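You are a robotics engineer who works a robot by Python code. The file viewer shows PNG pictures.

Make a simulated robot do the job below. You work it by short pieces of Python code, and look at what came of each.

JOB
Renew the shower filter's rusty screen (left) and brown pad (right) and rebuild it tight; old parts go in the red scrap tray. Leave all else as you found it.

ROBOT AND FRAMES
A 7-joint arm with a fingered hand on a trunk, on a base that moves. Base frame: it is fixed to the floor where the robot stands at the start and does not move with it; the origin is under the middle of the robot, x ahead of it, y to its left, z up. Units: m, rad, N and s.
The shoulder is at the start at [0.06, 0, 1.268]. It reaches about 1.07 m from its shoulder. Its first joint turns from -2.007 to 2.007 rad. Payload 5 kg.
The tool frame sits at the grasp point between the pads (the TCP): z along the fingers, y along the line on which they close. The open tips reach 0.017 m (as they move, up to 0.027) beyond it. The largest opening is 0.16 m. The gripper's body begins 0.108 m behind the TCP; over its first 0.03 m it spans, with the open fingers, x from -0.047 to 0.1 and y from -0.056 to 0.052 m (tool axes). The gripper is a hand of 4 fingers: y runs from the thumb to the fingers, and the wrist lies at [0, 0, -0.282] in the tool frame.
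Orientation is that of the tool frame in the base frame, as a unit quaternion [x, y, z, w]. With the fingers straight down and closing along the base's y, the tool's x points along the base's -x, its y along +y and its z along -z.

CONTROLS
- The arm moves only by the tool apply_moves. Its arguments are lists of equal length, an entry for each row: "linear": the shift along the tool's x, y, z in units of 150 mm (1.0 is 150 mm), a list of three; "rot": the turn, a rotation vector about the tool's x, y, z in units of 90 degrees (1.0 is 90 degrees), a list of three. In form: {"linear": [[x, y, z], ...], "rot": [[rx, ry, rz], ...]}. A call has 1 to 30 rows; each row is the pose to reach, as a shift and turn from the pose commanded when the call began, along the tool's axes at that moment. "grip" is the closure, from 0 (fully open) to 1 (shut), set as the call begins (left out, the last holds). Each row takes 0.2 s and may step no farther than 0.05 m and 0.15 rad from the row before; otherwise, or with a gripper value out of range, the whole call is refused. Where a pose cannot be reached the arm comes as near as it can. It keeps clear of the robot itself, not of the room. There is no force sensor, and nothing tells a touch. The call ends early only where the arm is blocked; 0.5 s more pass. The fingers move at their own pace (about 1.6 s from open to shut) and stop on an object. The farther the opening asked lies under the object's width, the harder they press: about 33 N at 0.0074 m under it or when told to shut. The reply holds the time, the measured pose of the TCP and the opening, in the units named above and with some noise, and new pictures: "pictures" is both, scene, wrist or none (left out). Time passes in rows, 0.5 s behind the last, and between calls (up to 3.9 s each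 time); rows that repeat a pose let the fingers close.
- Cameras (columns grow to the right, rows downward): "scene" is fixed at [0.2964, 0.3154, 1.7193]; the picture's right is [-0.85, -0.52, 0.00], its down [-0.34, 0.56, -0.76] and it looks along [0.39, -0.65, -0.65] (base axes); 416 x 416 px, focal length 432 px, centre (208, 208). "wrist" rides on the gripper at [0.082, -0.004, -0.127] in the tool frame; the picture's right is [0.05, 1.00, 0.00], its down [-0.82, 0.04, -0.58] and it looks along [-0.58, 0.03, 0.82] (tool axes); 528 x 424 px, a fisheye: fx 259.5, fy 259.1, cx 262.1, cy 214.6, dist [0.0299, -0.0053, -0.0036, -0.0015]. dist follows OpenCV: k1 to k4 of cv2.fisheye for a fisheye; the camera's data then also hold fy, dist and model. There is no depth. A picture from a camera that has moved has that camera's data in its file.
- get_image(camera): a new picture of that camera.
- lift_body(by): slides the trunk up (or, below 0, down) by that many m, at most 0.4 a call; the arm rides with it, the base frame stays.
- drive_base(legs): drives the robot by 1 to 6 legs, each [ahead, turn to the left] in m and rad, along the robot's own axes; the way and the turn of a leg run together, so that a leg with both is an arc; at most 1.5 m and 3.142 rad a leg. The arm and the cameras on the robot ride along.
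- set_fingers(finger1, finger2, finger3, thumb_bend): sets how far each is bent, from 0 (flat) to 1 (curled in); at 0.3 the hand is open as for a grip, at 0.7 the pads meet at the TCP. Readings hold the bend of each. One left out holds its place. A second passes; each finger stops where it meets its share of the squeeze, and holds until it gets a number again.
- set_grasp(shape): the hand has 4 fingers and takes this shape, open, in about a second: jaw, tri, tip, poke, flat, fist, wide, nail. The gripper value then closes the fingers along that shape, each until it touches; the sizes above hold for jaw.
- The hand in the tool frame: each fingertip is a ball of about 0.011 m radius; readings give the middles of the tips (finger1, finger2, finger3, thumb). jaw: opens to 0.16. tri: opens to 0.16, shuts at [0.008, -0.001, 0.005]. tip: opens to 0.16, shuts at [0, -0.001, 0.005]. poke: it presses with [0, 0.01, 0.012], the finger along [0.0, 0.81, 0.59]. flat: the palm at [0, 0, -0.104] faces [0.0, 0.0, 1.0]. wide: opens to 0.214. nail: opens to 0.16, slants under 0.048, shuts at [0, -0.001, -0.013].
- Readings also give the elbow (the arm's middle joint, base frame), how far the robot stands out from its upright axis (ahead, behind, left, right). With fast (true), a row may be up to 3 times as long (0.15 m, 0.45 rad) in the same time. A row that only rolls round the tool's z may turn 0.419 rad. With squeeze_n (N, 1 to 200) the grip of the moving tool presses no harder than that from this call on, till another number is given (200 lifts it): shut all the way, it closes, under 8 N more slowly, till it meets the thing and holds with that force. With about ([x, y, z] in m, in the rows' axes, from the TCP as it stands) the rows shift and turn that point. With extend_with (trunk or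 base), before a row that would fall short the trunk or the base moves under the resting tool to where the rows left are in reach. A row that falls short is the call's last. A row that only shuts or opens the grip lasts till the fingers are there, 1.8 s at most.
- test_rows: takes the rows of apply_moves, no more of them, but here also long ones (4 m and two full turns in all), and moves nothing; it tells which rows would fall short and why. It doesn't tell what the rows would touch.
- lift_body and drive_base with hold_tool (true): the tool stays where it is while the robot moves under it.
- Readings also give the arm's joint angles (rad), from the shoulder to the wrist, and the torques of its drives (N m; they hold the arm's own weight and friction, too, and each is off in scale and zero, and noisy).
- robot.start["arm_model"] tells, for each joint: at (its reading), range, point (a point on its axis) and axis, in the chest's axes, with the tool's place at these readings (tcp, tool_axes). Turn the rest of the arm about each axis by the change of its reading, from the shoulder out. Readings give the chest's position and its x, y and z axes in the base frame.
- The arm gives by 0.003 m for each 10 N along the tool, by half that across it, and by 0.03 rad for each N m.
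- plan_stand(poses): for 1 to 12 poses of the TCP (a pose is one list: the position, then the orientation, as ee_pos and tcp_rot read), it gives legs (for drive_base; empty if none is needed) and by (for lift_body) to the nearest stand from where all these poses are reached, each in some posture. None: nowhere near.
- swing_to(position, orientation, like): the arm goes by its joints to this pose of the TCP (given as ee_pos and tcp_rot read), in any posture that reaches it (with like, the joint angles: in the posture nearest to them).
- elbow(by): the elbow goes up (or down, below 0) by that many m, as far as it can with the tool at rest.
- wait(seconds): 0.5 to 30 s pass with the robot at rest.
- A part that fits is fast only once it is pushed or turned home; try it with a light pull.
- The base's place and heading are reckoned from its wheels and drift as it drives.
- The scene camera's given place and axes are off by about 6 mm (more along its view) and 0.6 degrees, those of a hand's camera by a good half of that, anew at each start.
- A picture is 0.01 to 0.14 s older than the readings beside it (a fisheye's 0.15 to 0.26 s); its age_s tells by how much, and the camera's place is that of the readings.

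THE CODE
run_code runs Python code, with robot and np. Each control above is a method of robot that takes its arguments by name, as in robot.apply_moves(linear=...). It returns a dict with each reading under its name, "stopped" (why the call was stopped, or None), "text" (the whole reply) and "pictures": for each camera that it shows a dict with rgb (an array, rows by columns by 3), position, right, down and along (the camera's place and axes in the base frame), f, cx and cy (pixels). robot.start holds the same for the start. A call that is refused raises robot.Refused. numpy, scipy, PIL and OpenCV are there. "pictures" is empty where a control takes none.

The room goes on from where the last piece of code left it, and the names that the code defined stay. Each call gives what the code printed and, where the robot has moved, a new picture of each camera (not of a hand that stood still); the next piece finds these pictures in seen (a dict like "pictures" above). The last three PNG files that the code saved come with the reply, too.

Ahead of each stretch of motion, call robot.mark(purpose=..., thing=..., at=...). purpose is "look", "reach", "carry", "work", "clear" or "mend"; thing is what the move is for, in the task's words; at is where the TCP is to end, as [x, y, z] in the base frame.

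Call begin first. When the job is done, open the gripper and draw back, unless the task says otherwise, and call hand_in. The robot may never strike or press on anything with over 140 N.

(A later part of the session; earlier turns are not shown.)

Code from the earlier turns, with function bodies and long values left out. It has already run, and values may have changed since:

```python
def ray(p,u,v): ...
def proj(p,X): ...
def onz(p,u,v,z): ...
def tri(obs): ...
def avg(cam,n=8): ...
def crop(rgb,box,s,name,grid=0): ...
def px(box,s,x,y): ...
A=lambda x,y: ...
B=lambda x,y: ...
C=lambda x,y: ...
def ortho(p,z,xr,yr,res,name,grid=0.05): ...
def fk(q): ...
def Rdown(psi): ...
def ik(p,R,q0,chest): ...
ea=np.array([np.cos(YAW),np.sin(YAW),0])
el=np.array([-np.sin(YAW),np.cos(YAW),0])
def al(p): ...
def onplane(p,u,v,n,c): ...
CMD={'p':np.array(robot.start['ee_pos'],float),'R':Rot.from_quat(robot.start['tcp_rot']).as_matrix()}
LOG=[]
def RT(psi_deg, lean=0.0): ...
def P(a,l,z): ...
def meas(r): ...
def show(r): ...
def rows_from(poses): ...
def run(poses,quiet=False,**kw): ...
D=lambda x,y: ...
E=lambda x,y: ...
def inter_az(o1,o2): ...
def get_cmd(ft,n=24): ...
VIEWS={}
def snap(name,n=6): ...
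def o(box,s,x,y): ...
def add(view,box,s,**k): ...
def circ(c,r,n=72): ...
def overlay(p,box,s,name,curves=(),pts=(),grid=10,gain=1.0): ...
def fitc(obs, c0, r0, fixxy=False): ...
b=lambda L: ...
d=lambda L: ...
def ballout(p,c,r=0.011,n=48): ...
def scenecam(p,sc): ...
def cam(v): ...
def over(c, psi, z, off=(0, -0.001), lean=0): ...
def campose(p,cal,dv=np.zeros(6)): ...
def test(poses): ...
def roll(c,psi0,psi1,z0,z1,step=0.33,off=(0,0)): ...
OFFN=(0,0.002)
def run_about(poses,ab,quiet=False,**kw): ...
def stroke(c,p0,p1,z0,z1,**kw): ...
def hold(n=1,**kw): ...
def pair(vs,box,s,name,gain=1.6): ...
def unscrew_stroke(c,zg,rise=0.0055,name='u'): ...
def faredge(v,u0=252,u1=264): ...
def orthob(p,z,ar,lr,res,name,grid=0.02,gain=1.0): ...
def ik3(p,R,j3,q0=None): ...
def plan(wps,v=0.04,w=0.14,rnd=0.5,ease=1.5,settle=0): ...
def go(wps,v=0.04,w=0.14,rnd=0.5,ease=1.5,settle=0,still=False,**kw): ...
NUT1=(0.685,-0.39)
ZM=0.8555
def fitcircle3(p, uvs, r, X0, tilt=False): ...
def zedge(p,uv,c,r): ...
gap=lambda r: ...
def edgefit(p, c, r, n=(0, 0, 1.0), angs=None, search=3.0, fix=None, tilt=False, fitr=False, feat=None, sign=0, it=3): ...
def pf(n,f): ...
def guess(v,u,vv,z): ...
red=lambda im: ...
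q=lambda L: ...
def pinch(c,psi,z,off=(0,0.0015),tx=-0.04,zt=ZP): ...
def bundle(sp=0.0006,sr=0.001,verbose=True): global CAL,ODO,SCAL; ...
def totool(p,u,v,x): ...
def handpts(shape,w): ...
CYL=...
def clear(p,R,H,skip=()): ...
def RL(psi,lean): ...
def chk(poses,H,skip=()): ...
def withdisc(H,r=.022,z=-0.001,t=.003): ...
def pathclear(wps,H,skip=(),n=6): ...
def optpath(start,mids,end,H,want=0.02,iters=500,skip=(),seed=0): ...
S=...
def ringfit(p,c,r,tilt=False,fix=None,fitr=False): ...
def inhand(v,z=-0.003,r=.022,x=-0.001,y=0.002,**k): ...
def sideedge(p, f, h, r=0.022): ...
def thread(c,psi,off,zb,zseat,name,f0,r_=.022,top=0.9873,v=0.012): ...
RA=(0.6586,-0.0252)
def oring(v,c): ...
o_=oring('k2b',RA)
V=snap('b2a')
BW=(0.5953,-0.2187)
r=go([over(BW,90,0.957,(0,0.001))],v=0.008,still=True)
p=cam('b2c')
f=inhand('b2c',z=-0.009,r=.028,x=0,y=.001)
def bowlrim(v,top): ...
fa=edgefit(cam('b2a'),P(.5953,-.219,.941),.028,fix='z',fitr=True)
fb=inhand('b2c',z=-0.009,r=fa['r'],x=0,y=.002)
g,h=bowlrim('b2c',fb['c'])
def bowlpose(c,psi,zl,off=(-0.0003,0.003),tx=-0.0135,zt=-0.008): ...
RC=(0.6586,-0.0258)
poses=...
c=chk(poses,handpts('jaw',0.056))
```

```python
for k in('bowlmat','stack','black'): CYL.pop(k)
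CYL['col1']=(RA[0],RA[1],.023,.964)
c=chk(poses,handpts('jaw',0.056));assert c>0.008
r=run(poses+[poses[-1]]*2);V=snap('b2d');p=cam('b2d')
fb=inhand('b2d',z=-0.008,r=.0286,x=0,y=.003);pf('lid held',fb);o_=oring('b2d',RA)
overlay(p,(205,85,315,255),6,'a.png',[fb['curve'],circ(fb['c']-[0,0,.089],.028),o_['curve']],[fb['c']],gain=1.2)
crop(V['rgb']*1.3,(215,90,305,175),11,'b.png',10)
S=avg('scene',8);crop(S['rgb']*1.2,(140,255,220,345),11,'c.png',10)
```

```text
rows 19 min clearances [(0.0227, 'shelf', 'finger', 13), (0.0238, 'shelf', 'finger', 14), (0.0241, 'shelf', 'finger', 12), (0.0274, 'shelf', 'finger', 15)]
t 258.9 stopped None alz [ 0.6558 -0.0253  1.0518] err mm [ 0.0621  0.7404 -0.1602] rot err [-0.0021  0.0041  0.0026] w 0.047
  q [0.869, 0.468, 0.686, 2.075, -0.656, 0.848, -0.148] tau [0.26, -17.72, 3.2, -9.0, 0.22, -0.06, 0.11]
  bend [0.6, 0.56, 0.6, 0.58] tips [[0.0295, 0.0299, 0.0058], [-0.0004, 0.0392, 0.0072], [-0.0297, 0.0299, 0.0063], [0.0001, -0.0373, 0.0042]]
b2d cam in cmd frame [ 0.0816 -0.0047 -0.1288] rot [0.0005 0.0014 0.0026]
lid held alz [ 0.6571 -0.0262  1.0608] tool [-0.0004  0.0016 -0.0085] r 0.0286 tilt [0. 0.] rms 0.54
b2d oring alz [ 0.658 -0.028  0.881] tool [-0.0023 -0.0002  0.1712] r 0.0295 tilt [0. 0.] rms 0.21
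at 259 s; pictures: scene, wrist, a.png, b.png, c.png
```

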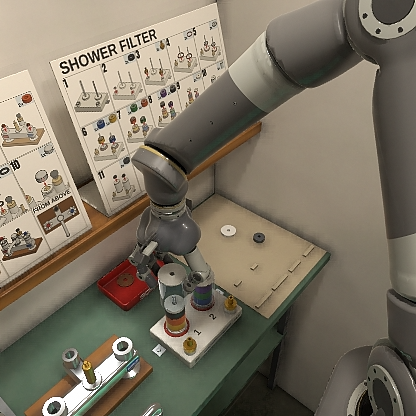

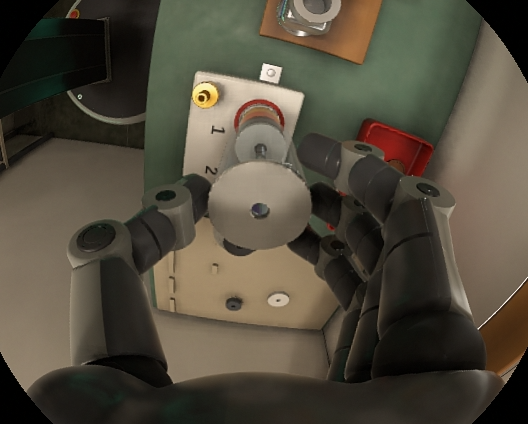

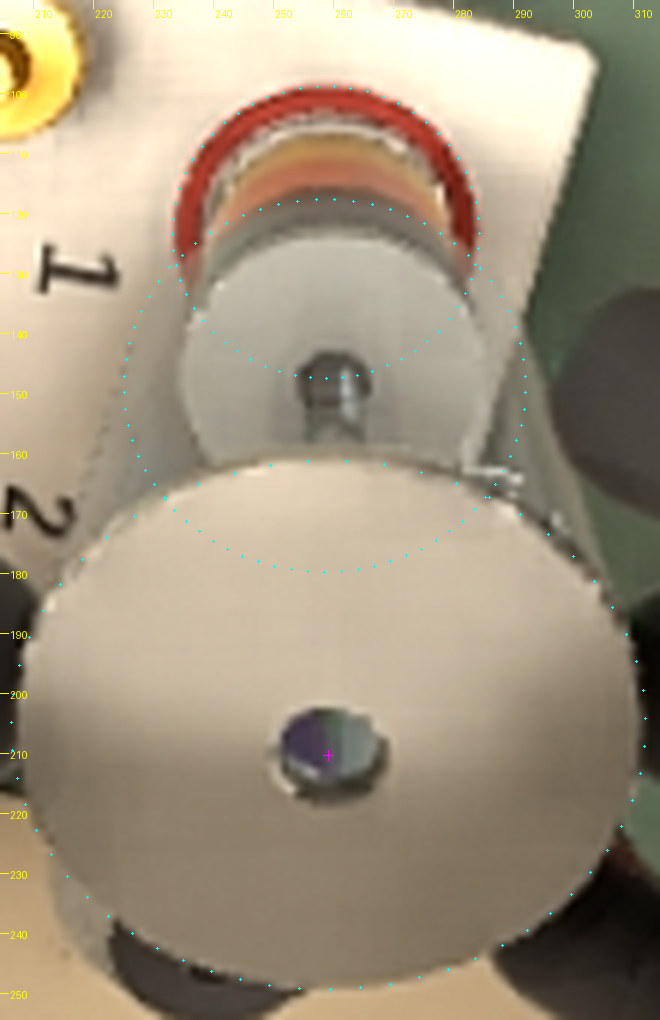

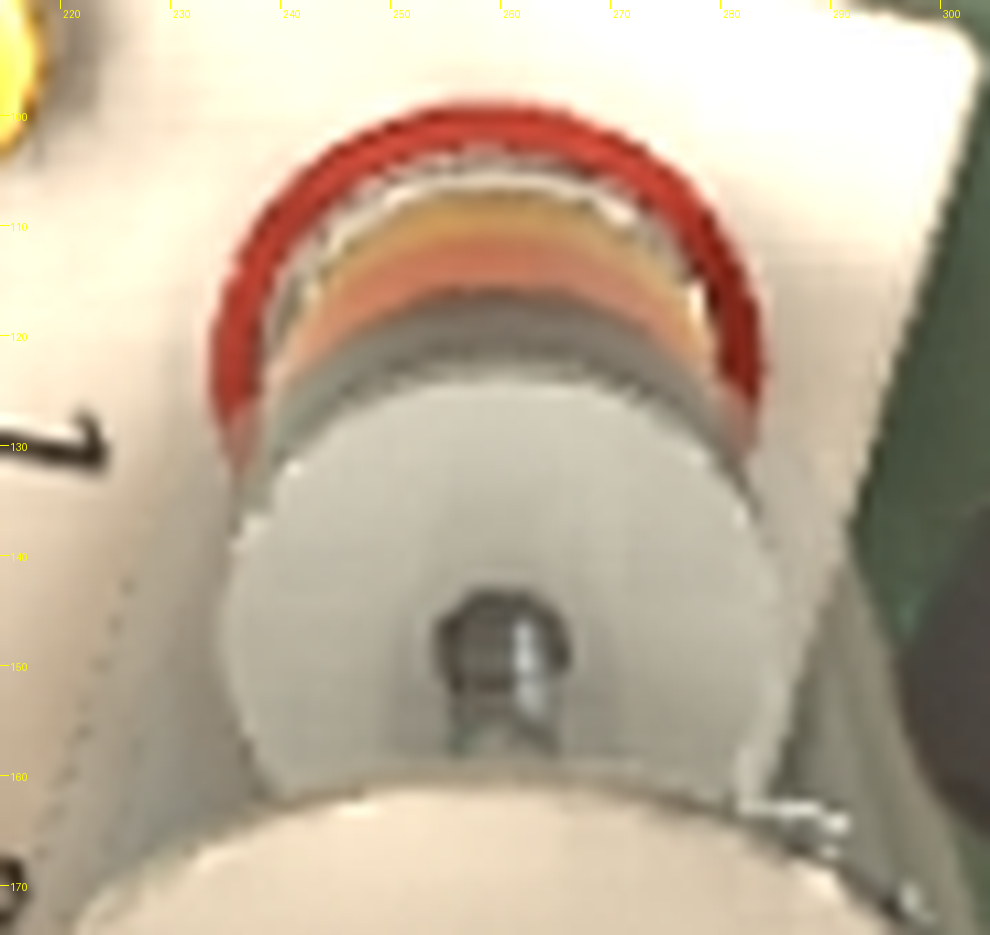

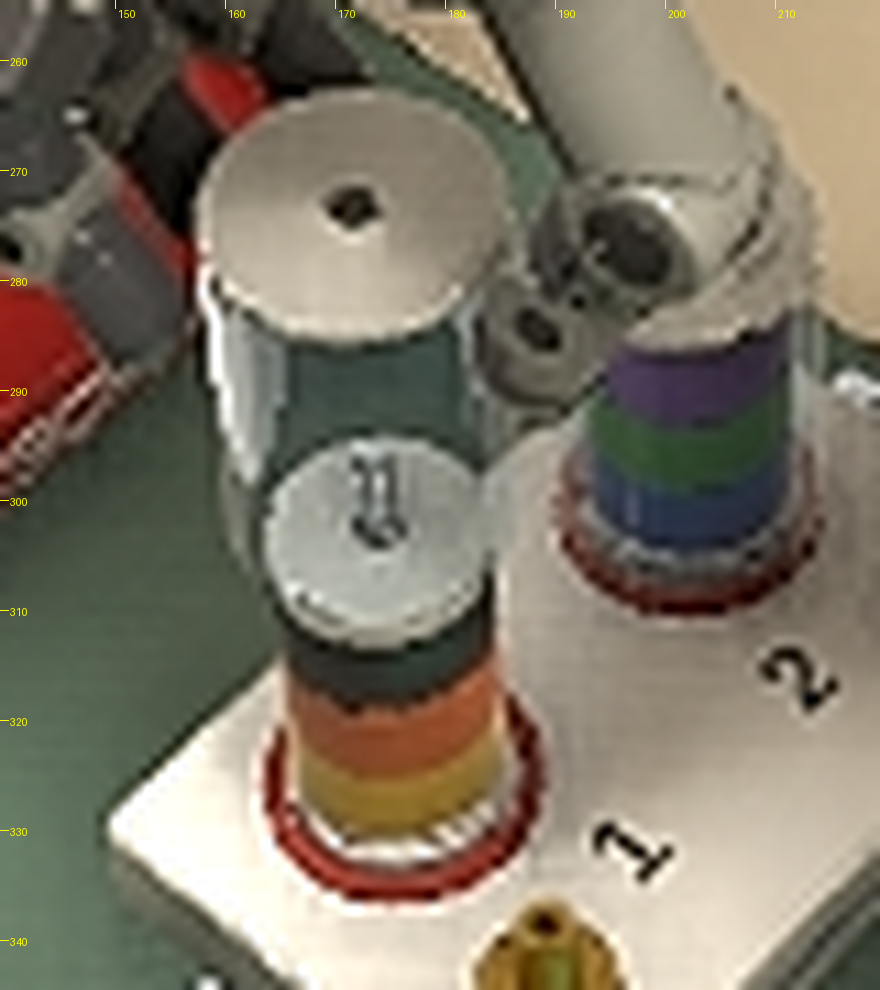

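```python
import inspect
RC=(0.6598,-0.0263)
robot.mark(purpose='carry',thing='left clear bowl',at=bowlpose(RC,100,0.971)[0].tolist())
r=go([bowlpose(RC,100,1.058)+(0.003,),bowlpose(RC,100,1.036)+(0.005,)],still=True)
V=snap('b2e')
Vp=VIEWS['b2d']
pair([Vp,V],(150,100,380,400),2.5,'p.png',1.2)
f=inhand('b2e',z=-0.008,r=.0286,x=0,y=0.0016,tilt=True);pf('lid',f)
g=oring('b2e',RA)
```

```text
t 261.0 stopped None alz [ 0.6577 -0.0262  1.0271] err mm [ 0.8258  0.3327 -0.8602] rot err [0.0007 0.0041 0.0026] w 0.0464
  q [0.85, 0.524, 0.665, 2.079, -0.707, 0.798, -0.082] tau [0.48, -18.99, 3.94, -7.73, 0.15, -0.11, 0.11]
  bend [0.6, 0.56, 0.6, 0.58] tips [[0.0302, 0.0316, 0.0054], [-0.0003, 0.0384, 0.0067], [-0.0297, 0.0299, 0.0063], [0.0001, -0.0368, 0.0051]]
b2e cam in cmd frame [ 0.0827 -0.0042 -0.1271] rot [ 0.0015 -0.      0.0041]
lid alz [ 0.6583 -0.0271  1.0349] tool [-0.0009  0.0015 -0.0069] r 0.0286 tilt [-0.016  -0.0206] rms 0.4
b2e oring alz [ 0.6581 -0.0269  0.881 ] tool [-0.0006 -0.0008  0.147 ] r 0.0295 tilt [0. 0.] rms 0.23
at 261 s; pictures: scene, wrist, p.png
```

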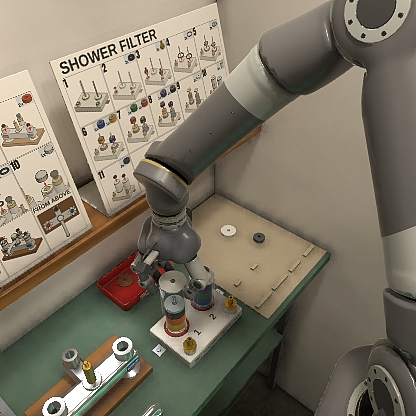

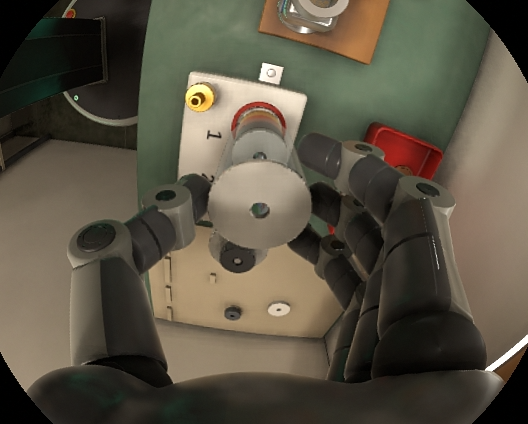

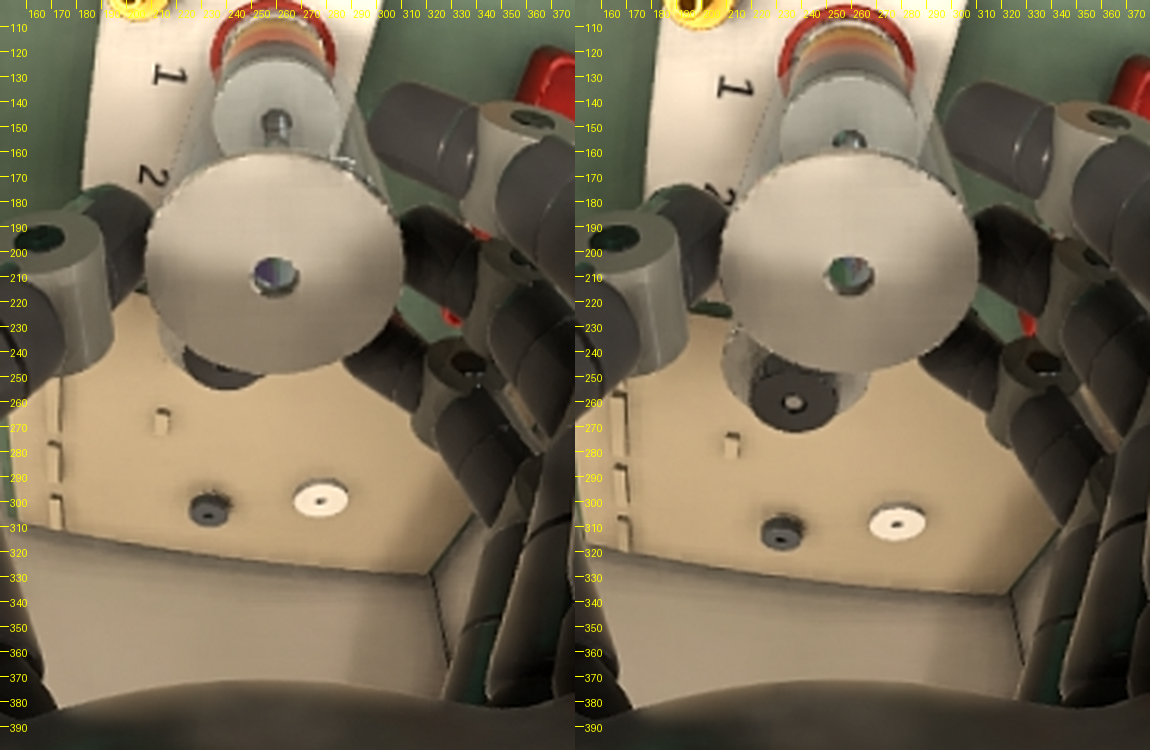

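```python
RC=(0.6599,-0.0257)
r=go([bowlpose(RC,100,0.998)+(0.011,),bowlpose(RC,100,0.981)+(0.004,)],still=True)
V=snap('b2f')
pair([VIEWS['b2e'],V],(150,100,380,400),2.5,'p.png',1.2)
f=inhand('b2f',z=-0.008,r=.0286,x=0,y=0.0016,tilt=True);pf('lid',f)
```

```text
t 263.7 stopped None alz [ 0.6565 -0.0269  0.9711] err mm [-0.4815 -0.962  -1.8602] rot err [0.0007 0.0041 0.0026] w 0.0455
  q [0.766, 0.628, 0.565, 2.086, -0.771, 0.672, 0.035] tau [-0.09, -20.96, 3.85, -6.28, 0.12, -0.03, 0.04]
  bend [0.61, 0.56, 0.61, 0.58] tips [[0.0299, 0.0294, 0.0052], [-0.0005, 0.0387, 0.0067], [-0.0293, 0.0279, 0.007], [0.0, -0.036, 0.0035]]
b2f cam in cmd frame [ 0.0818 -0.0053 -0.1281] rot [-0.      0.0013  0.0025]
lid alz [ 0.6591 -0.0266  0.9801] tool [-0.001   0.0023 -0.0069] r 0.0286 tilt [-0.0025 -0.0233] rms 0.37
at 264 s; pictures: scene, wrist, p.png
```

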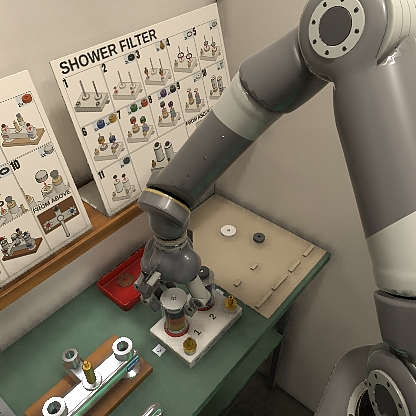

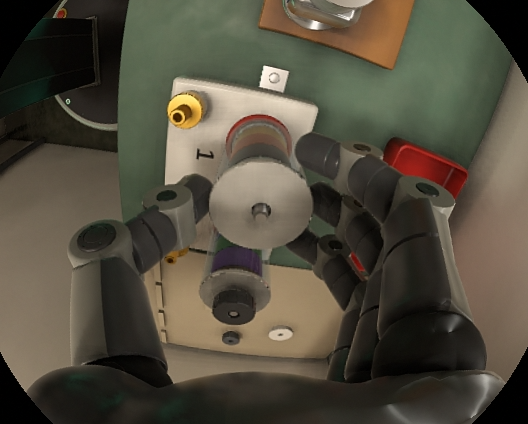

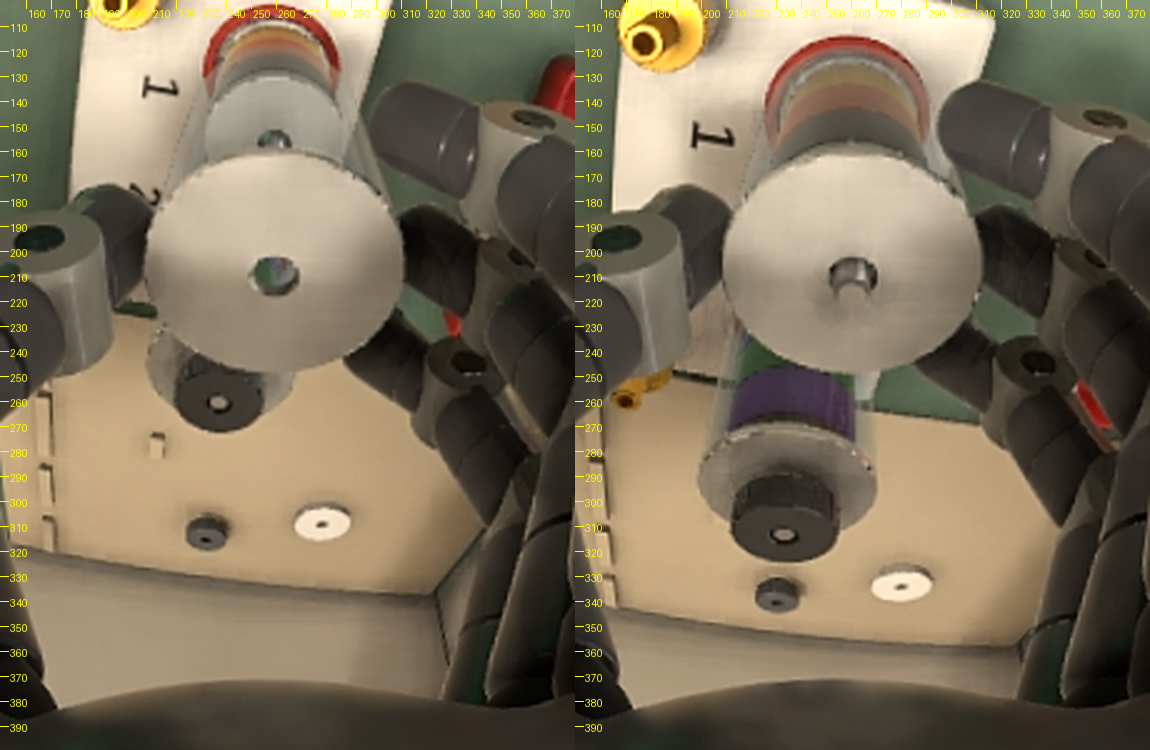

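```python
RC=(0.6596,-0.0254)
r=go([bowlpose(RC,100,0.9705)+(0.004,)],still=True)
V=snap('b2g')
pair([VIEWS['b2f'],V],(150,100,380,400),2.5,'p.png',1.2)
f=inhand('b2g',z=-0.008,r=.0286,x=0,y=0.0016,tilt=True);pf('lid',f)
for v in ['b1a','b1b','b1c']:
    print(v,al(VIEWS[v]['cmd'][0]))
```

```text
t 265.4 stopped None alz [ 0.6568 -0.0251  0.9613] err mm [ 0.1489  0.5102 -1.1602] rot err [0.0008 0.0013 0.0026] w 0.0464
  q [0.75, 0.648, 0.546, 2.084, -0.784, 0.649, 0.056] tau [-0.05, -20.22, 3.52, -5.88, 0.15, -0.11, 0.15]
  bend [0.6, 0.56, 0.6, 0.58] tips [[0.03, 0.0299, 0.005], [-0.0005, 0.0387, 0.0067], [-0.0293, 0.03, 0.0059], [0.0, -0.036, 0.0035]]
b2g cam in cmd frame [ 0.0818 -0.0043 -0.1274] rot [0.0001 0.0008 0.0029]
lid alz [ 0.659  -0.0263  0.9694] tool [-0.001   0.0023 -0.0069] r 0.0286 tilt [-0.0097 -0.0326] rms 0.31
b1a [ 0.6574 -0.0254  1.015 ]
b1b [ 0.6571 -0.0252  0.963 ]
b1c [ 0.6571 -0.0252  0.993 ]
at 265 s; pictures: scene, wrist, p.png
```

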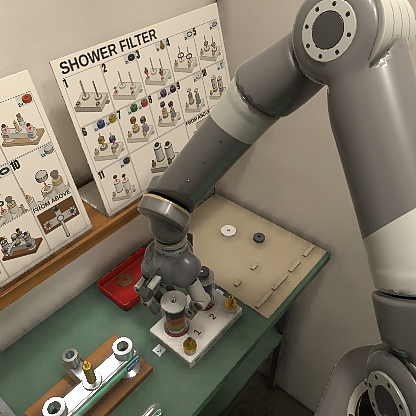

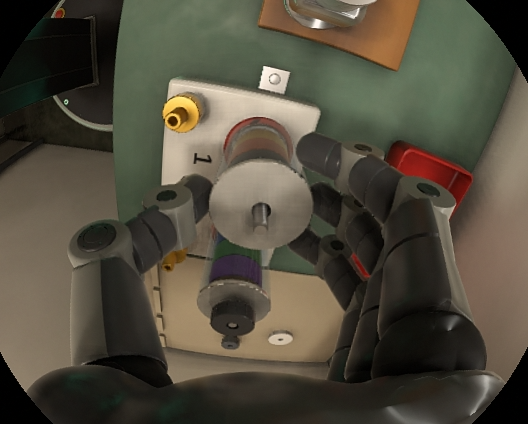

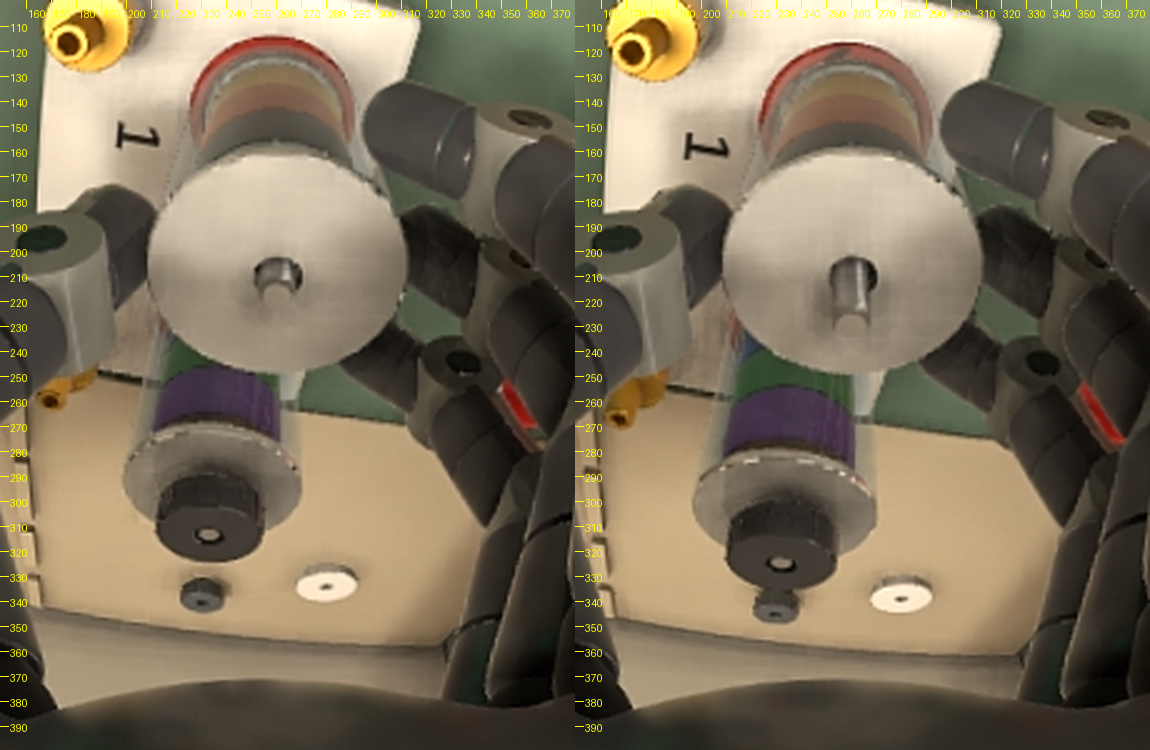

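```python
for v,z in [('b1a',0.044),('b1b',-0.008),('b1c',-0.008),('b2g',-0.007)]:
    f=inhand(v,z=z,r=.0286,x=0,y=0.0016,tilt=True);pf(v,f)
pair([VIEWS['b1b'],VIEWS['b2g']],(200,100,330,270),4,'p.png',1.2)
print([ (L['time_s'],L['joint torques']) for L in LOG[-4:]])
```

```text
b1a alz [ 0.6587 -0.0252  0.9677] tool [0.0017 0.0005 0.0477] r 0.0286 tilt [ 0.0042 -0.044 ] rms 0.41
b1b alz [ 0.6587 -0.025   0.969 ] tool [-0.0003  0.001  -0.0063] r 0.0286 tilt [ 0.033  -0.0118] rms 0.49
b1c alz [ 0.656  -0.0225  0.9965] tool [ 0.0028 -0.0011 -0.0034] r 0.0286 tilt [ 0.0102 -0.0602] rms 0.52
b2g alz [ 0.659  -0.0263  0.9694] tool [-0.001   0.0022 -0.0069] r 0.0286 tilt [-0.0099 -0.0329] rms 0.3
[(258.9, [0.26, -17.72, 3.2, -9.0, 0.22, -0.06, 0.11]), (261.0, [0.48, -18.99, 3.94, -7.73, 0.15, -0.11, 0.11]), (263.7, [-0.09, -20.96, 3.85, -6.28, 0.12, -0.03, 0.04]), (265.4, [-0.05, -20.22, 3.52, -5.88, 0.15, -0.11, 0.15])]
at 265 s; pictures: p.png
```

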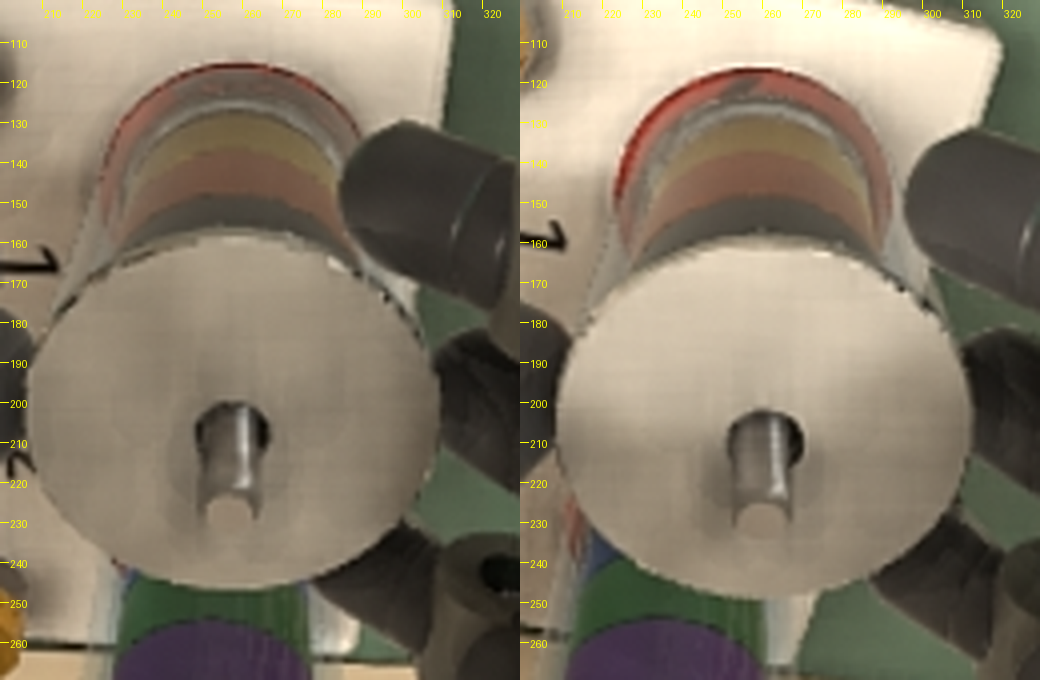

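```python
for L in LOG[:48]:
    p_,R_=meas(L);x=R_[:,0];psi=np.degrees(np.arctan2(x@el,x@ea))%360
    print(L['time_s'],np.round(al(p_),4),round(psi),'w',L['grip_width'],'tau',L['joint torques'][4:],'q7',L['joint angles'][6],'bend',L['bend'])
print(NUT1,ZM)
pair([VIEWS['m1'],VIEWS['m2'],VIEWS['m3']],(190,130,330,270),2.7,'p.png',1.4)
for v in['m1','m2','m3']: print(v,al(VIEWS[v]['cmd'][0]))
```

```text
2.5 [ 0.4404 -0.0939  1.0784] 180 w 0.0712 tau [0.21, -0.06, 0.09] q7 -2.03 bend [0.52, 0.52, 0.52, 0.52]
6.4 [ 0.6453 -0.0393  1.0454] 110 w 0.0713 tau [0.22, -0.14, 0.08] q7 -0.791 bend [0.52, 0.52, 0.52, 0.52]
9.1 [ 0.6539 -0.0275  1.0217] 35 w 0.0713 tau [0.18, 0.13, 0.11] q7 0.349 bend [0.52, 0.52, 0.52, 0.52]
10.4 [ 0.6597 -0.0264  0.9901] 35 w 0.0453 tau [0.17, -0.01, 0.03] q7 0.337 bend [0.58, 0.58, 0.58, 0.59]
11.5 [ 0.6571 -0.022   0.9913] 35 w 0.0237 tau [-0.23, -1.61, 0.22] q7 0.347 bend [0.72, 0.62, 0.72, 0.64]
14.8 [ 0.6621 -0.026   0.9911] 235 w 0.023 tau [0.01, 0.37, -0.06] q7 -2.505 bend [0.67, 0.62, 0.67, 0.64]
15.9 [ 0.6629 -0.025   0.9907] 275 w 0.023 tau [-0.01, 0.19, 0.01] q7 -3.018 bend [0.67, 0.62, 0.67, 0.64]
17.2 [ 0.6614 -0.0259  0.9904] 275 w 0.0513 tau [0.15, -0.05, 0.05] q7 -3.012 bend [0.58, 0.57, 0.58, 0.57]
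20.2 [ 0.6572 -0.0241  0.9921] 35 w 0.0513 tau [0.05, -0.15, -0.01] q7 0.508 bend [0.57, 0.57, 0.57, 0.57]
21.5 [ 0.6561 -0.0212  0.992 ] 35 w 0.0244 tau [-0.43, -1.2, 0.13] q7 0.511 bend [0.72, 0.61, 0.72, 0.64]
24.6 [ 0.6611 -0.0248  0.9943] 275 w 0.022 tau [-0.05, 0.38, 0.01] q7 -2.986 bend [0.66, 0.62, 0.66, 0.64]
25.4 [ 0.6609 -0.0251  0.996 ] 275 w 0.022 tau [-0.07, 0.45, 0.1] q7 -2.974 bend [0.67, 0.62, 0.66, 0.65]
26.8 [ 0.6603 -0.0252  0.9982] 275 w 0.0504 tau [0.15, -0.03, -0.01] q7 -2.979 bend [0.57, 0.57, 0.58, 0.57]
29.9 [ 0.6585 -0.0239  0.9897] 40 w 0.0506 tau [0.17, -0.02, 0.11] q7 0.475 bend [0.57, 0.57, 0.57, 0.57]
31.2 [ 0.6549 -0.0226  0.9904] 40 w 0.0252 tau [-0.47, -1.23, 0.08] q7 0.482 bend [0.71, 0.62, 0.71, 0.64]
34.1 [ 0.662  -0.0256  0.9932] 265 w 0.0214 tau [0.01, 0.26, 0.08] q7 -2.817 bend [0.67, 0.62, 0.67, 0.65]
35.2 [ 0.6606 -0.0256  0.9956] 275 w 0.0227 tau [-0.11, -0.07, 0.07] q7 -2.976 bend [0.66, 0.62, 0.66, 0.64]
36.5 [ 0.6612 -0.0234  0.9987] 275 w 0.0468 tau [0.11, 0.08, 0.13] q7 -2.979 bend [0.58, 0.58, 0.58, 0.58]
39.6 [ 0.6572 -0.0246  0.9929] 35 w 0.0471 tau [0.04, -0.15, -0.01] q7 0.56 bend [0.58, 0.58, 0.58, 0.58]
40.9 [ 0.6563 -0.0213  0.991 ] 35 w 0.0226 tau [-0.38, -0.99, 0.05] q7 0.564 bend [0.71, 0.61, 0.71, 0.65]
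44.0 [ 0.6611 -0.0252  0.9954] 275 w 0.0217 tau [0.21, 0.06, -0.01] q7 -2.967 bend [0.66, 0.62, 0.66, 0.65]
45.2 [ 0.6615 -0.0256  0.9973] 275 w 0.0477 tau [0.1, 0.11, 0.11] q7 -2.965 bend [0.58, 0.58, 0.58, 0.58]
48.2 [ 0.6581 -0.0243  0.9929] 35 w 0.048 tau [0.1, -0.01, -0.03] q7 0.553 bend [0.58, 0.58, 0.58, 0.58]
49.5 [ 0.6562 -0.0215  0.9915] 35 w 0.0233 tau [-0.47, -1.09, 0.07] q7 0.557 bend [0.72, 0.61, 0.72, 0.64]
52.6 [ 0.6602 -0.0262  0.9952] 275 w 0.0233 tau [0.0, -0.07, 0.1] q7 -2.969 bend [0.66, 0.62, 0.66, 0.64]
53.9 [ 0.6615 -0.0259  0.9966] 275 w 0.0464 tau [0.18, 0.07, 0.07] q7 -2.969 bend [0.58, 0.58, 0.58, 0.59]
56.9 [ 0.6582 -0.0246  0.9929] 35 w 0.0463 tau [0.07, -0.03, 0.03] q7 0.564 bend [0.58, 0.58, 0.58, 0.59]
58.0 [ 0.655  -0.0219  0.9925] 35 w 0.0242 tau [-0.67, -1.49, 0.02] q7 0.565 bend [0.71, 0.61, 0.71, 0.65]
61.1 [ 0.6616 -0.0256  0.997 ] 275 w 0.0221 tau [0.03, 0.13, 0.15] q7 -2.974 bend [0.66, 0.62, 0.66, 0.65]
62.5 [ 0.6605 -0.0256  0.9992] 275 w 0.0474 tau [0.1, 0.1, 0.12] q7 -2.974 bend [0.58, 0.58, 0.58, 0.58]
65.5 [ 0.6582 -0.0244  0.9942] 35 w 0.0477 tau [0.05, -0.08, 0.03] q7 0.569 bend [0.58, 0.58, 0.58, 0.58]
66.8 [ 0.6556 -0.0211  0.9933] 35 w 0.0223 tau [-0.51, -1.1, 0.04] q7 0.576 bend [0.72, 0.61, 0.71, 0.65]
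69.8 [ 0.6605 -0.0264  0.9999] 275 w 0.0225 tau [0.06, 0.26, 0.07] q7 -2.981 bend [0.67, 0.62, 0.67, 0.64]
73.8 [ 0.6848 -0.3917  0.8948] 180 w 0.0225 tau [0.05, -0.05, 0.13] q7 -2.248 bend [0.67, 0.62, 0.67, 0.64]
75.3 [ 0.6866 -0.3922  0.8737] 180 w 0.0228 tau [0.12, -0.25, 0.08] q7 -2.239 bend [0.67, 0.62, 0.67, 0.64]
76.6 [ 0.6851 -0.3916  0.9105] 180 w 0.0532 tau [0.22, 0.19, -0.04] q7 -2.258 bend [0.57, 0.56, 0.57, 0.57]
79.7 [ 0.6583 -0.0247  1.0147] 90 w 0.0829 tau [0.18, -0.01, 0.0] q7 -0.194 bend [0.49, 0.49, 0.49, 0.49]
80.8 [ 0.6578 -0.0252  0.9637] 90 w 0.0829 tau [0.21, -0.14, 0.16] q7 -0.14 bend [0.49, 0.49, 0.49, 0.49]
83.1 [ 0.6588 -0.0257  0.963 ] 90 w 0.0408 tau [0.15, 0.19, 0.12] q7 -0.138 bend [0.64, 0.56, 0.65, 0.57]
84.4 [ 0.6572 -0.0259  0.9924] 90 w 0.0388 tau [0.07, 0.06, -0.02] q7 -0.173 bend [0.63, 0.57, 0.7, 0.57]
88.0 [ 0.5973 -0.2212  0.9488] 90 w 0.0376 tau [0.26, -0.02, 0.13] q7 -0.632 bend [0.63, 0.57, 0.7, 0.57]
89.1 [ 0.5967 -0.2227  0.9362] 90 w 0.0377 tau [0.26, -0.24, 0.0] q7 -0.623 bend [0.64, 0.57, 0.7, 0.57]
90.7 [ 0.5981 -0.2218  0.9321] 90 w 0.0778 tau [0.14, -0.02, 0.13] q7 -0.62 bend [0.51, 0.51, 0.5, 0.5]
93.2 [ 0.6594 -0.0253  0.9998] 90 w 0.077 tau [0.28, -0.14, -0.07] q7 -0.209 bend [0.51, 0.51, 0.51, 0.51]
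94.4 [ 0.6581 -0.0259  0.9551] 90 w 0.0635 tau [0.18, -0.13, 0.1] q7 -0.168 bend [0.54, 0.54, 0.54, 0.54]
96.3 [ 0.658  -0.0259  0.9553] 90 w 0.0364 tau [0.18, -0.03, 0.05] q7 -0.168 bend [0.64, 0.59, 0.65, 0.6]
98.2 [ 0.6576 -0.0253  1.0186] 90 w 0.0164 tau [0.18, 0.04, 0.11] q7 -0.234 bend [0.71, 0.62, 0.71, 0.63]
100.6 [ 0.6581 -0.025   0.9538] 90 w 0.064 tau [0.21, -0.1, 0.07] q7 -0.145 bend [0.54, 0.54, 0.54, 0.54]
(0.685, -0.39) 0.8555
m1 [ 0.685 -0.392  0.895]
m2 [ 0.685 -0.392  0.871]
m3 [ 0.685 -0.392  0.91 ]
at 265 s; pictures: p.png
```

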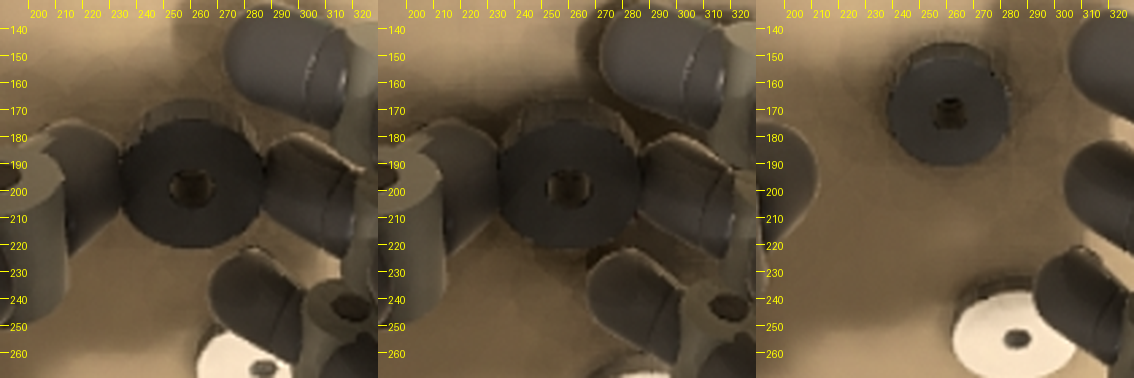

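```python
CYL['bowl1']=(0.6586,-0.0252,0.029,0.971);CYL.pop('col1',None)
# nut position from the latest pictures
for v in['m3']:
    f=edgefit(cam(v),P(.686,-.39,.868),.016,search=5,fix='z');pf(v,f)
NUT1=(al(f['c'])[0],al(f['c'])[1])
Hj=handpts('jaw',0.072)
for psi in(100,135,150,165,180):
    print(psi,clear(*over(NUT1,psi,0.905,OFFN),Hj,skip=('nutmat','bench')),clear(*over(NUT1,psi,0.872,OFFN),handpts('jaw',0.05),skip=('nutmat','bench')))
print(ik)
```

```text
m3 alz [ 0.6865 -0.3903  0.868 ] tool [-0.0018  0.002   0.0418] r 0.016 tilt [0. 0.] rms 0.54
100 (0.0177, 'shelf', 'wrist') (0.0154, 'shelf', 'wrist')
135 (0.0172, 'shelf', 'wrist') (0.0149, 'shelf', 'wrist')
150 (0.006, 'wall', 'thumb') (0.0127, 'wall', 'thumb')
165 (-0.002, 'wall', 'thumb') (0.0055, 'wall', 'thumb')
180 (-0.0047, 'wall', 'thumb') (0.003, 'wall', 'thumb')
<function ik at 0x7f955878ee80>
at 265 s; pictures: none, as the robot has not moved
```

```python
RC=(0.6589,-0.0251)
r=go([bowlpose(RC,100,0.9695)+(0.004,)],quiet=True)
p0,R0=CMD['p'].copy(),CMD['R'].copy()
w=[(p0+[0,0,0.002],R0,0.0008),over((0.6586,-0.0252),100,1.0,OFFN)+(0.02,),over((0.659,-0.04),102,1.035,OFFN)+(0.03,),over((0.668,-0.17),115,1.035,OFFN),over((0.682,-0.35),136,0.965,OFFN),over(NUT1,138,0.90,OFFN)+(0.025,)]
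ps=plan(w,v=0.045,settle=1);ps.append(ps[-1])
chk(ps[6:],Hj,skip=('nutmat',));test(ps)
robot.mark(purpose='clear',thing='left clear bowl',at=w[2][0].tolist())
```

```text
rows 13 min clearances [(0.014, 'bowl1', 'finger', 0), (0.0158, 'wall', 'thumb', 11), (0.0158, 'wall', 'thumb', 12), (0.0175, 'shelf', 'wrist', 10)]
every row is in reach
at 266 s; pictures: scene, wrist
```

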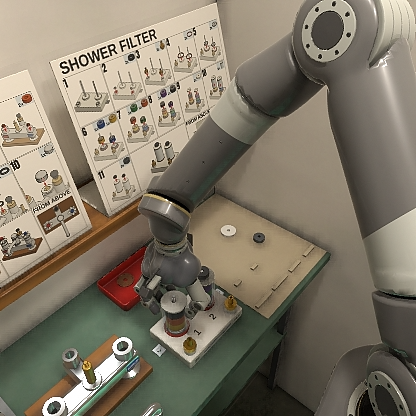

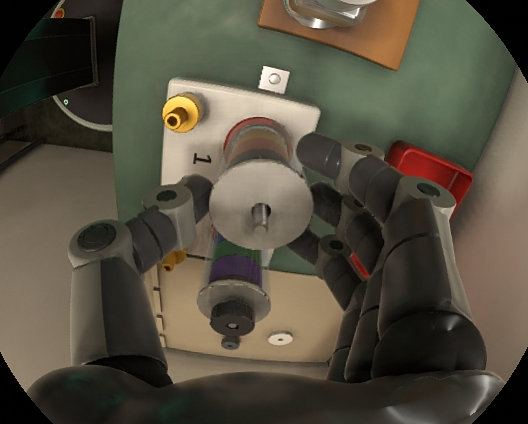

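```python
r=hold(1,grip=0.55,squeeze_n=200)
w=[over((0.6586,-0.0252),100,1.0,OFFN)+(0.022,),over((0.659,-0.04),102,1.037,OFFN)+(0.03,),over((0.668,-0.17),115,1.037,OFFN),over((0.682,-0.35),134,0.965,OFFN),over(NUT1,136,0.90,OFFN)+(0.025,)]
ps=plan(w,v=0.045,settle=1);ps.append(ps[-1])
chk(ps[3:],handpts('jaw',0.076),skip=('nutmat',))
robot.mark(purpose='reach',thing='left knurled nut',at=over(NUT1,136,0.872,OFFN)[0].tolist())
r=run(ps)
V=snap('q1a')
f=edgefit(cam('q1a'),P(NUT1[0],NUT1[1],.868),.016,search=6,fix='z');f=edgefit(cam('q1a'),f['c'],.016,fix='z');pf('nut',f)
overlay(cam('q1a'),(190,110,330,250),5,'p.png',[f['curve']],gain=1.4)
```

```text
t 267.4 stopped None alz [ 0.657  -0.0266  0.9621] err mm [ 0.9817 -1.2872  0.6398] rot err [0.0007 0.0041 0.0026] w 0.0715
  q [0.749, 0.649, 0.545, 2.084, -0.784, 0.648, 0.058] tau [-0.02, -20.01, 3.63, -6.3, 0.18, -0.11, 0.1]
  bend [0.52, 0.52, 0.52, 0.52] tips [[0.0295, 0.0451, 0.0057], [0.0003, 0.0472, 0.0055], [-0.03, 0.0454, 0.0054], [-0.0003, -0.0495, 0.0043]]
rows 14 min clearances [(0.0156, 'bowl1', 'finger', 0), (0.0161, 'shelf', 'wrist', 12), (0.0161, 'shelf', 'wrist', 13), (0.0175, 'shelf', 'wrist', 11)]
t 271.1 stopped None alz [ 0.6852 -0.3924  0.9016] err mm [ 0.0532 -0.7055  1.6   ] rot err [-0.      0.0045 -0.001 ] w 0.0716
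  q [1.215, 1.098, 0.557, 1.374, -0.937, 1.009, -1.379] tau [0.73, -30.01, 5.92, -7.57, 0.14, -0.14, 0.05]
  bend [0.52, 0.52, 0.52, 0.52] tips [[0.0295, 0.0451, 0.0057], [0.0003, 0.0472, 0.0055], [-0.03, 0.0454, 0.0054], [-0.0003, -0.0495, 0.0043]]
q1a cam in cmd frame [ 0.0825 -0.0043 -0.1288] rot [0.0019 0.0033 0.001 ]
nut alz [ 0.6832 -0.3889  0.868 ] tool [0.0032 0.0008 0.0322] r 0.016 tilt [0. 0.] rms 0.47
at 271 s; pictures: scene, wrist, p.png
```

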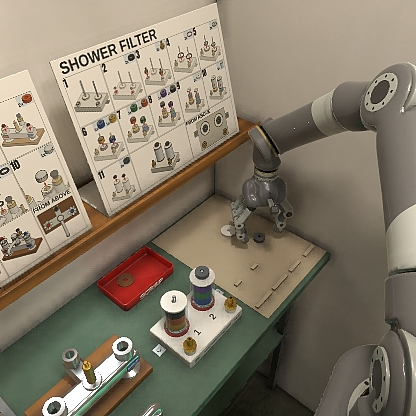

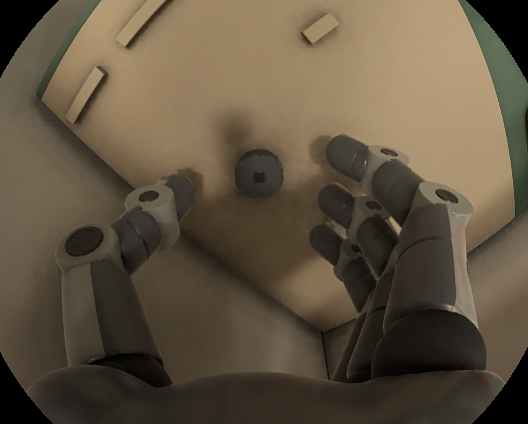

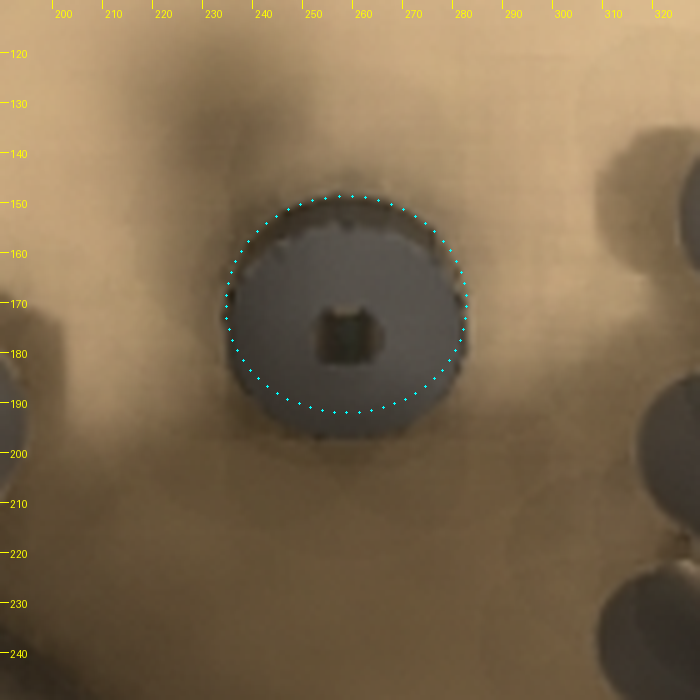

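```python
g0=guess('q1a',259,176.3,0.868);print(al(g0))
f=edgefit(cam('q1a'),g0,.016,search=2,fix='z',fitr=True);pf('nut',f)
overlay(cam('q1a'),(220,135,300,215),9,'p.png',[f['curve'],circ(f['c']-[0,0,.0165],.016)],gain=1.6)
```

```text
[ 0.6861 -0.3912  0.868 ]
nut alz [ 0.6863 -0.3918  0.868 ] tool [-0.001   0.0009  0.0322] r 0.0165 tilt [0. 0.] rms 0.48
at 271 s; pictures: p.png
```

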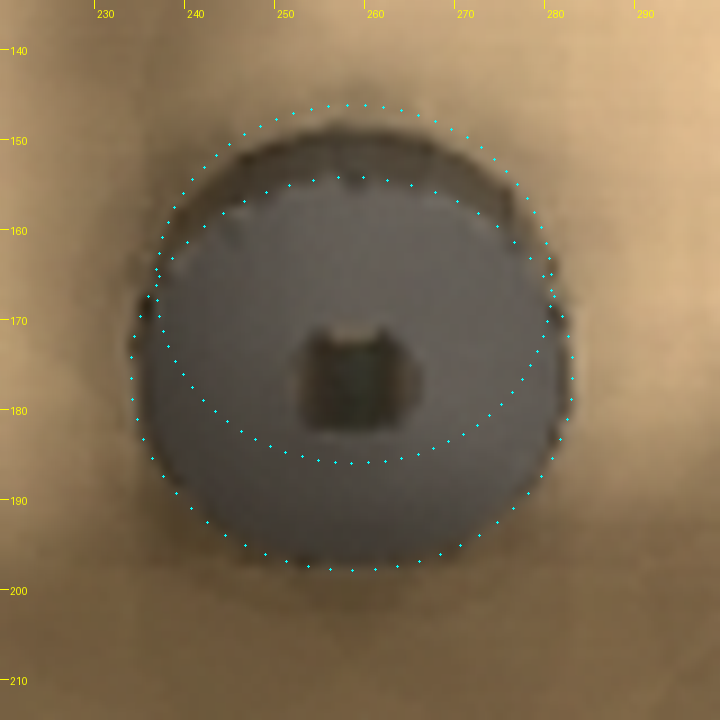

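```python
def nutfit(v,z,c=NUT1):
    p=cam(v);f=edgefit(p,P(c[0],c[1],z),.0165,search=2.5,fix='z',fitr=True);return f
uv_q=proj(cam('q1a'),f['c'])
fm=edgefit(cam('m3'),guess('m3',260,171.5,.868),.016,search=2,fix='z',fitr=True);pf('m3',fm)
uv_m=proj(cam('m3'),fm['c'])
X,e=tri([(cam('q1a'),*uv_q),(cam('m3'),*uv_m)]);print(al(X),e)
pair([VIEWS['b2d'],VIEWS['b2e']],(215,290,255,330),12,'p.png',1.4)
pair([VIEWS['b2f'],VIEWS['b2g']],(200,285,270,355),8,'p2.png',1.4)
for v in['b2d','b2e','b2f','b2g']: print(v,proj(cam(v),X))
```

```text
m3 alz [ 0.6864 -0.3903  0.868 ] tool [-0.0017  0.002   0.0418] r 0.0161 tilt [0. 0.] rms 0.5
[ 0.6847 -0.3904  0.8719] [0.00015506990688652288, 0.00015506990688655685]
b2d [232.1967 305.615 ]
b2e [230.9416 315.3806]
b2f [229.0327 340.1366]
b2g [228.7609 345.2735]
at 271 s; pictures: p.png, p2.png
```

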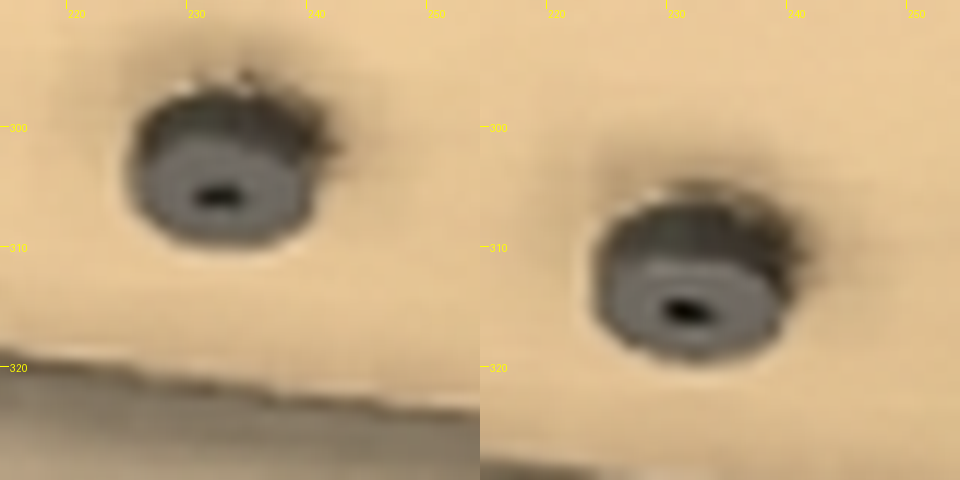

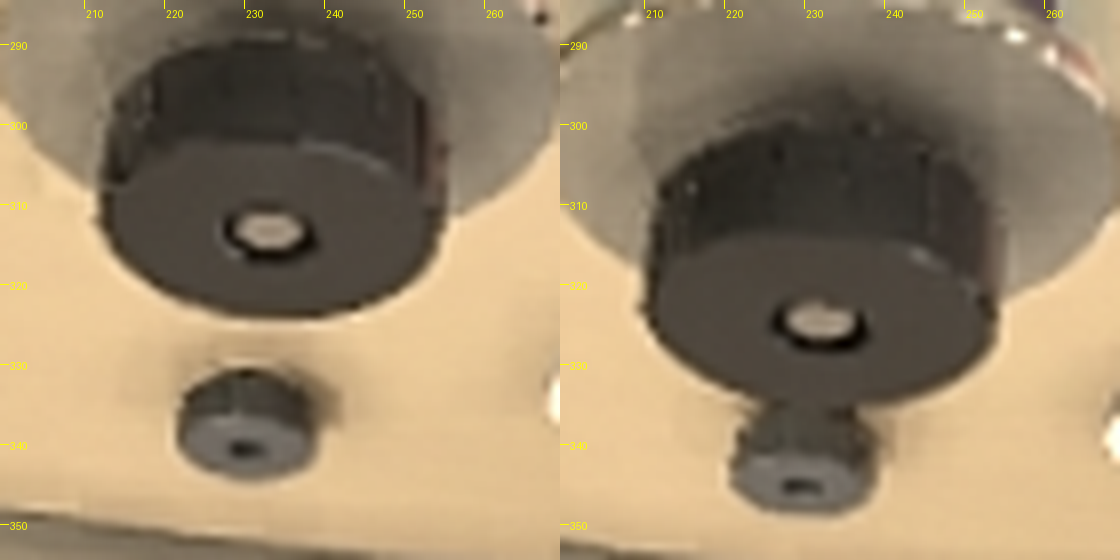

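```python
NUT1=(0.6866,-0.3913)
r=go([over(NUT1,136,0.880,OFFN)+(0.012,),over(NUT1,136,0.8715,OFFN)+(0.005,)],grip=0.70,still=True)
V=snap('q1b')
g0=P(NUT1[0],NUT1[1],.868)
f=edgefit(cam('q1b'),g0,.0162,search=3,tilt=False);pf('nut',f)
overlay(cam('q1b'),(190,140,330,250),6,'p.png',[f['curve']],pts=[cam('q1b')['tp']+cam('q1b')['tR']@np.array(t) for t in r['fingertips']],gain=1.6)
```

```text
t 272.7 stopped None alz [ 0.686  -0.3927  0.8721] err mm [0.8384 0.0432 0.6   ] rot err [ 0.      0.     -0.0028] w 0.0492
  q [1.215, 1.157, 0.56, 1.349, -0.969, 0.979, -1.356] tau [0.81, -29.06, 5.46, -6.62, 0.14, 0.04, 0.02]
  bend [0.58, 0.58, 0.58, 0.58] tips [[0.0297, 0.0345, 0.0066], [0.0008, 0.0351, 0.0057], [-0.0305, 0.0341, 0.0053], [0.0003, -0.0358, 0.0037]]
q1b cam in cmd frame [ 0.0814 -0.0047 -0.1285] rot [-0.001   0.0008  0.0002]
nut alz [ 0.6848 -0.3906  0.868 ] tool [0.0019 0.0013 0.0037] r 0.0162 tilt [0. 0.] rms 0.55
at 273 s; pictures: scene, wrist, p.png
```

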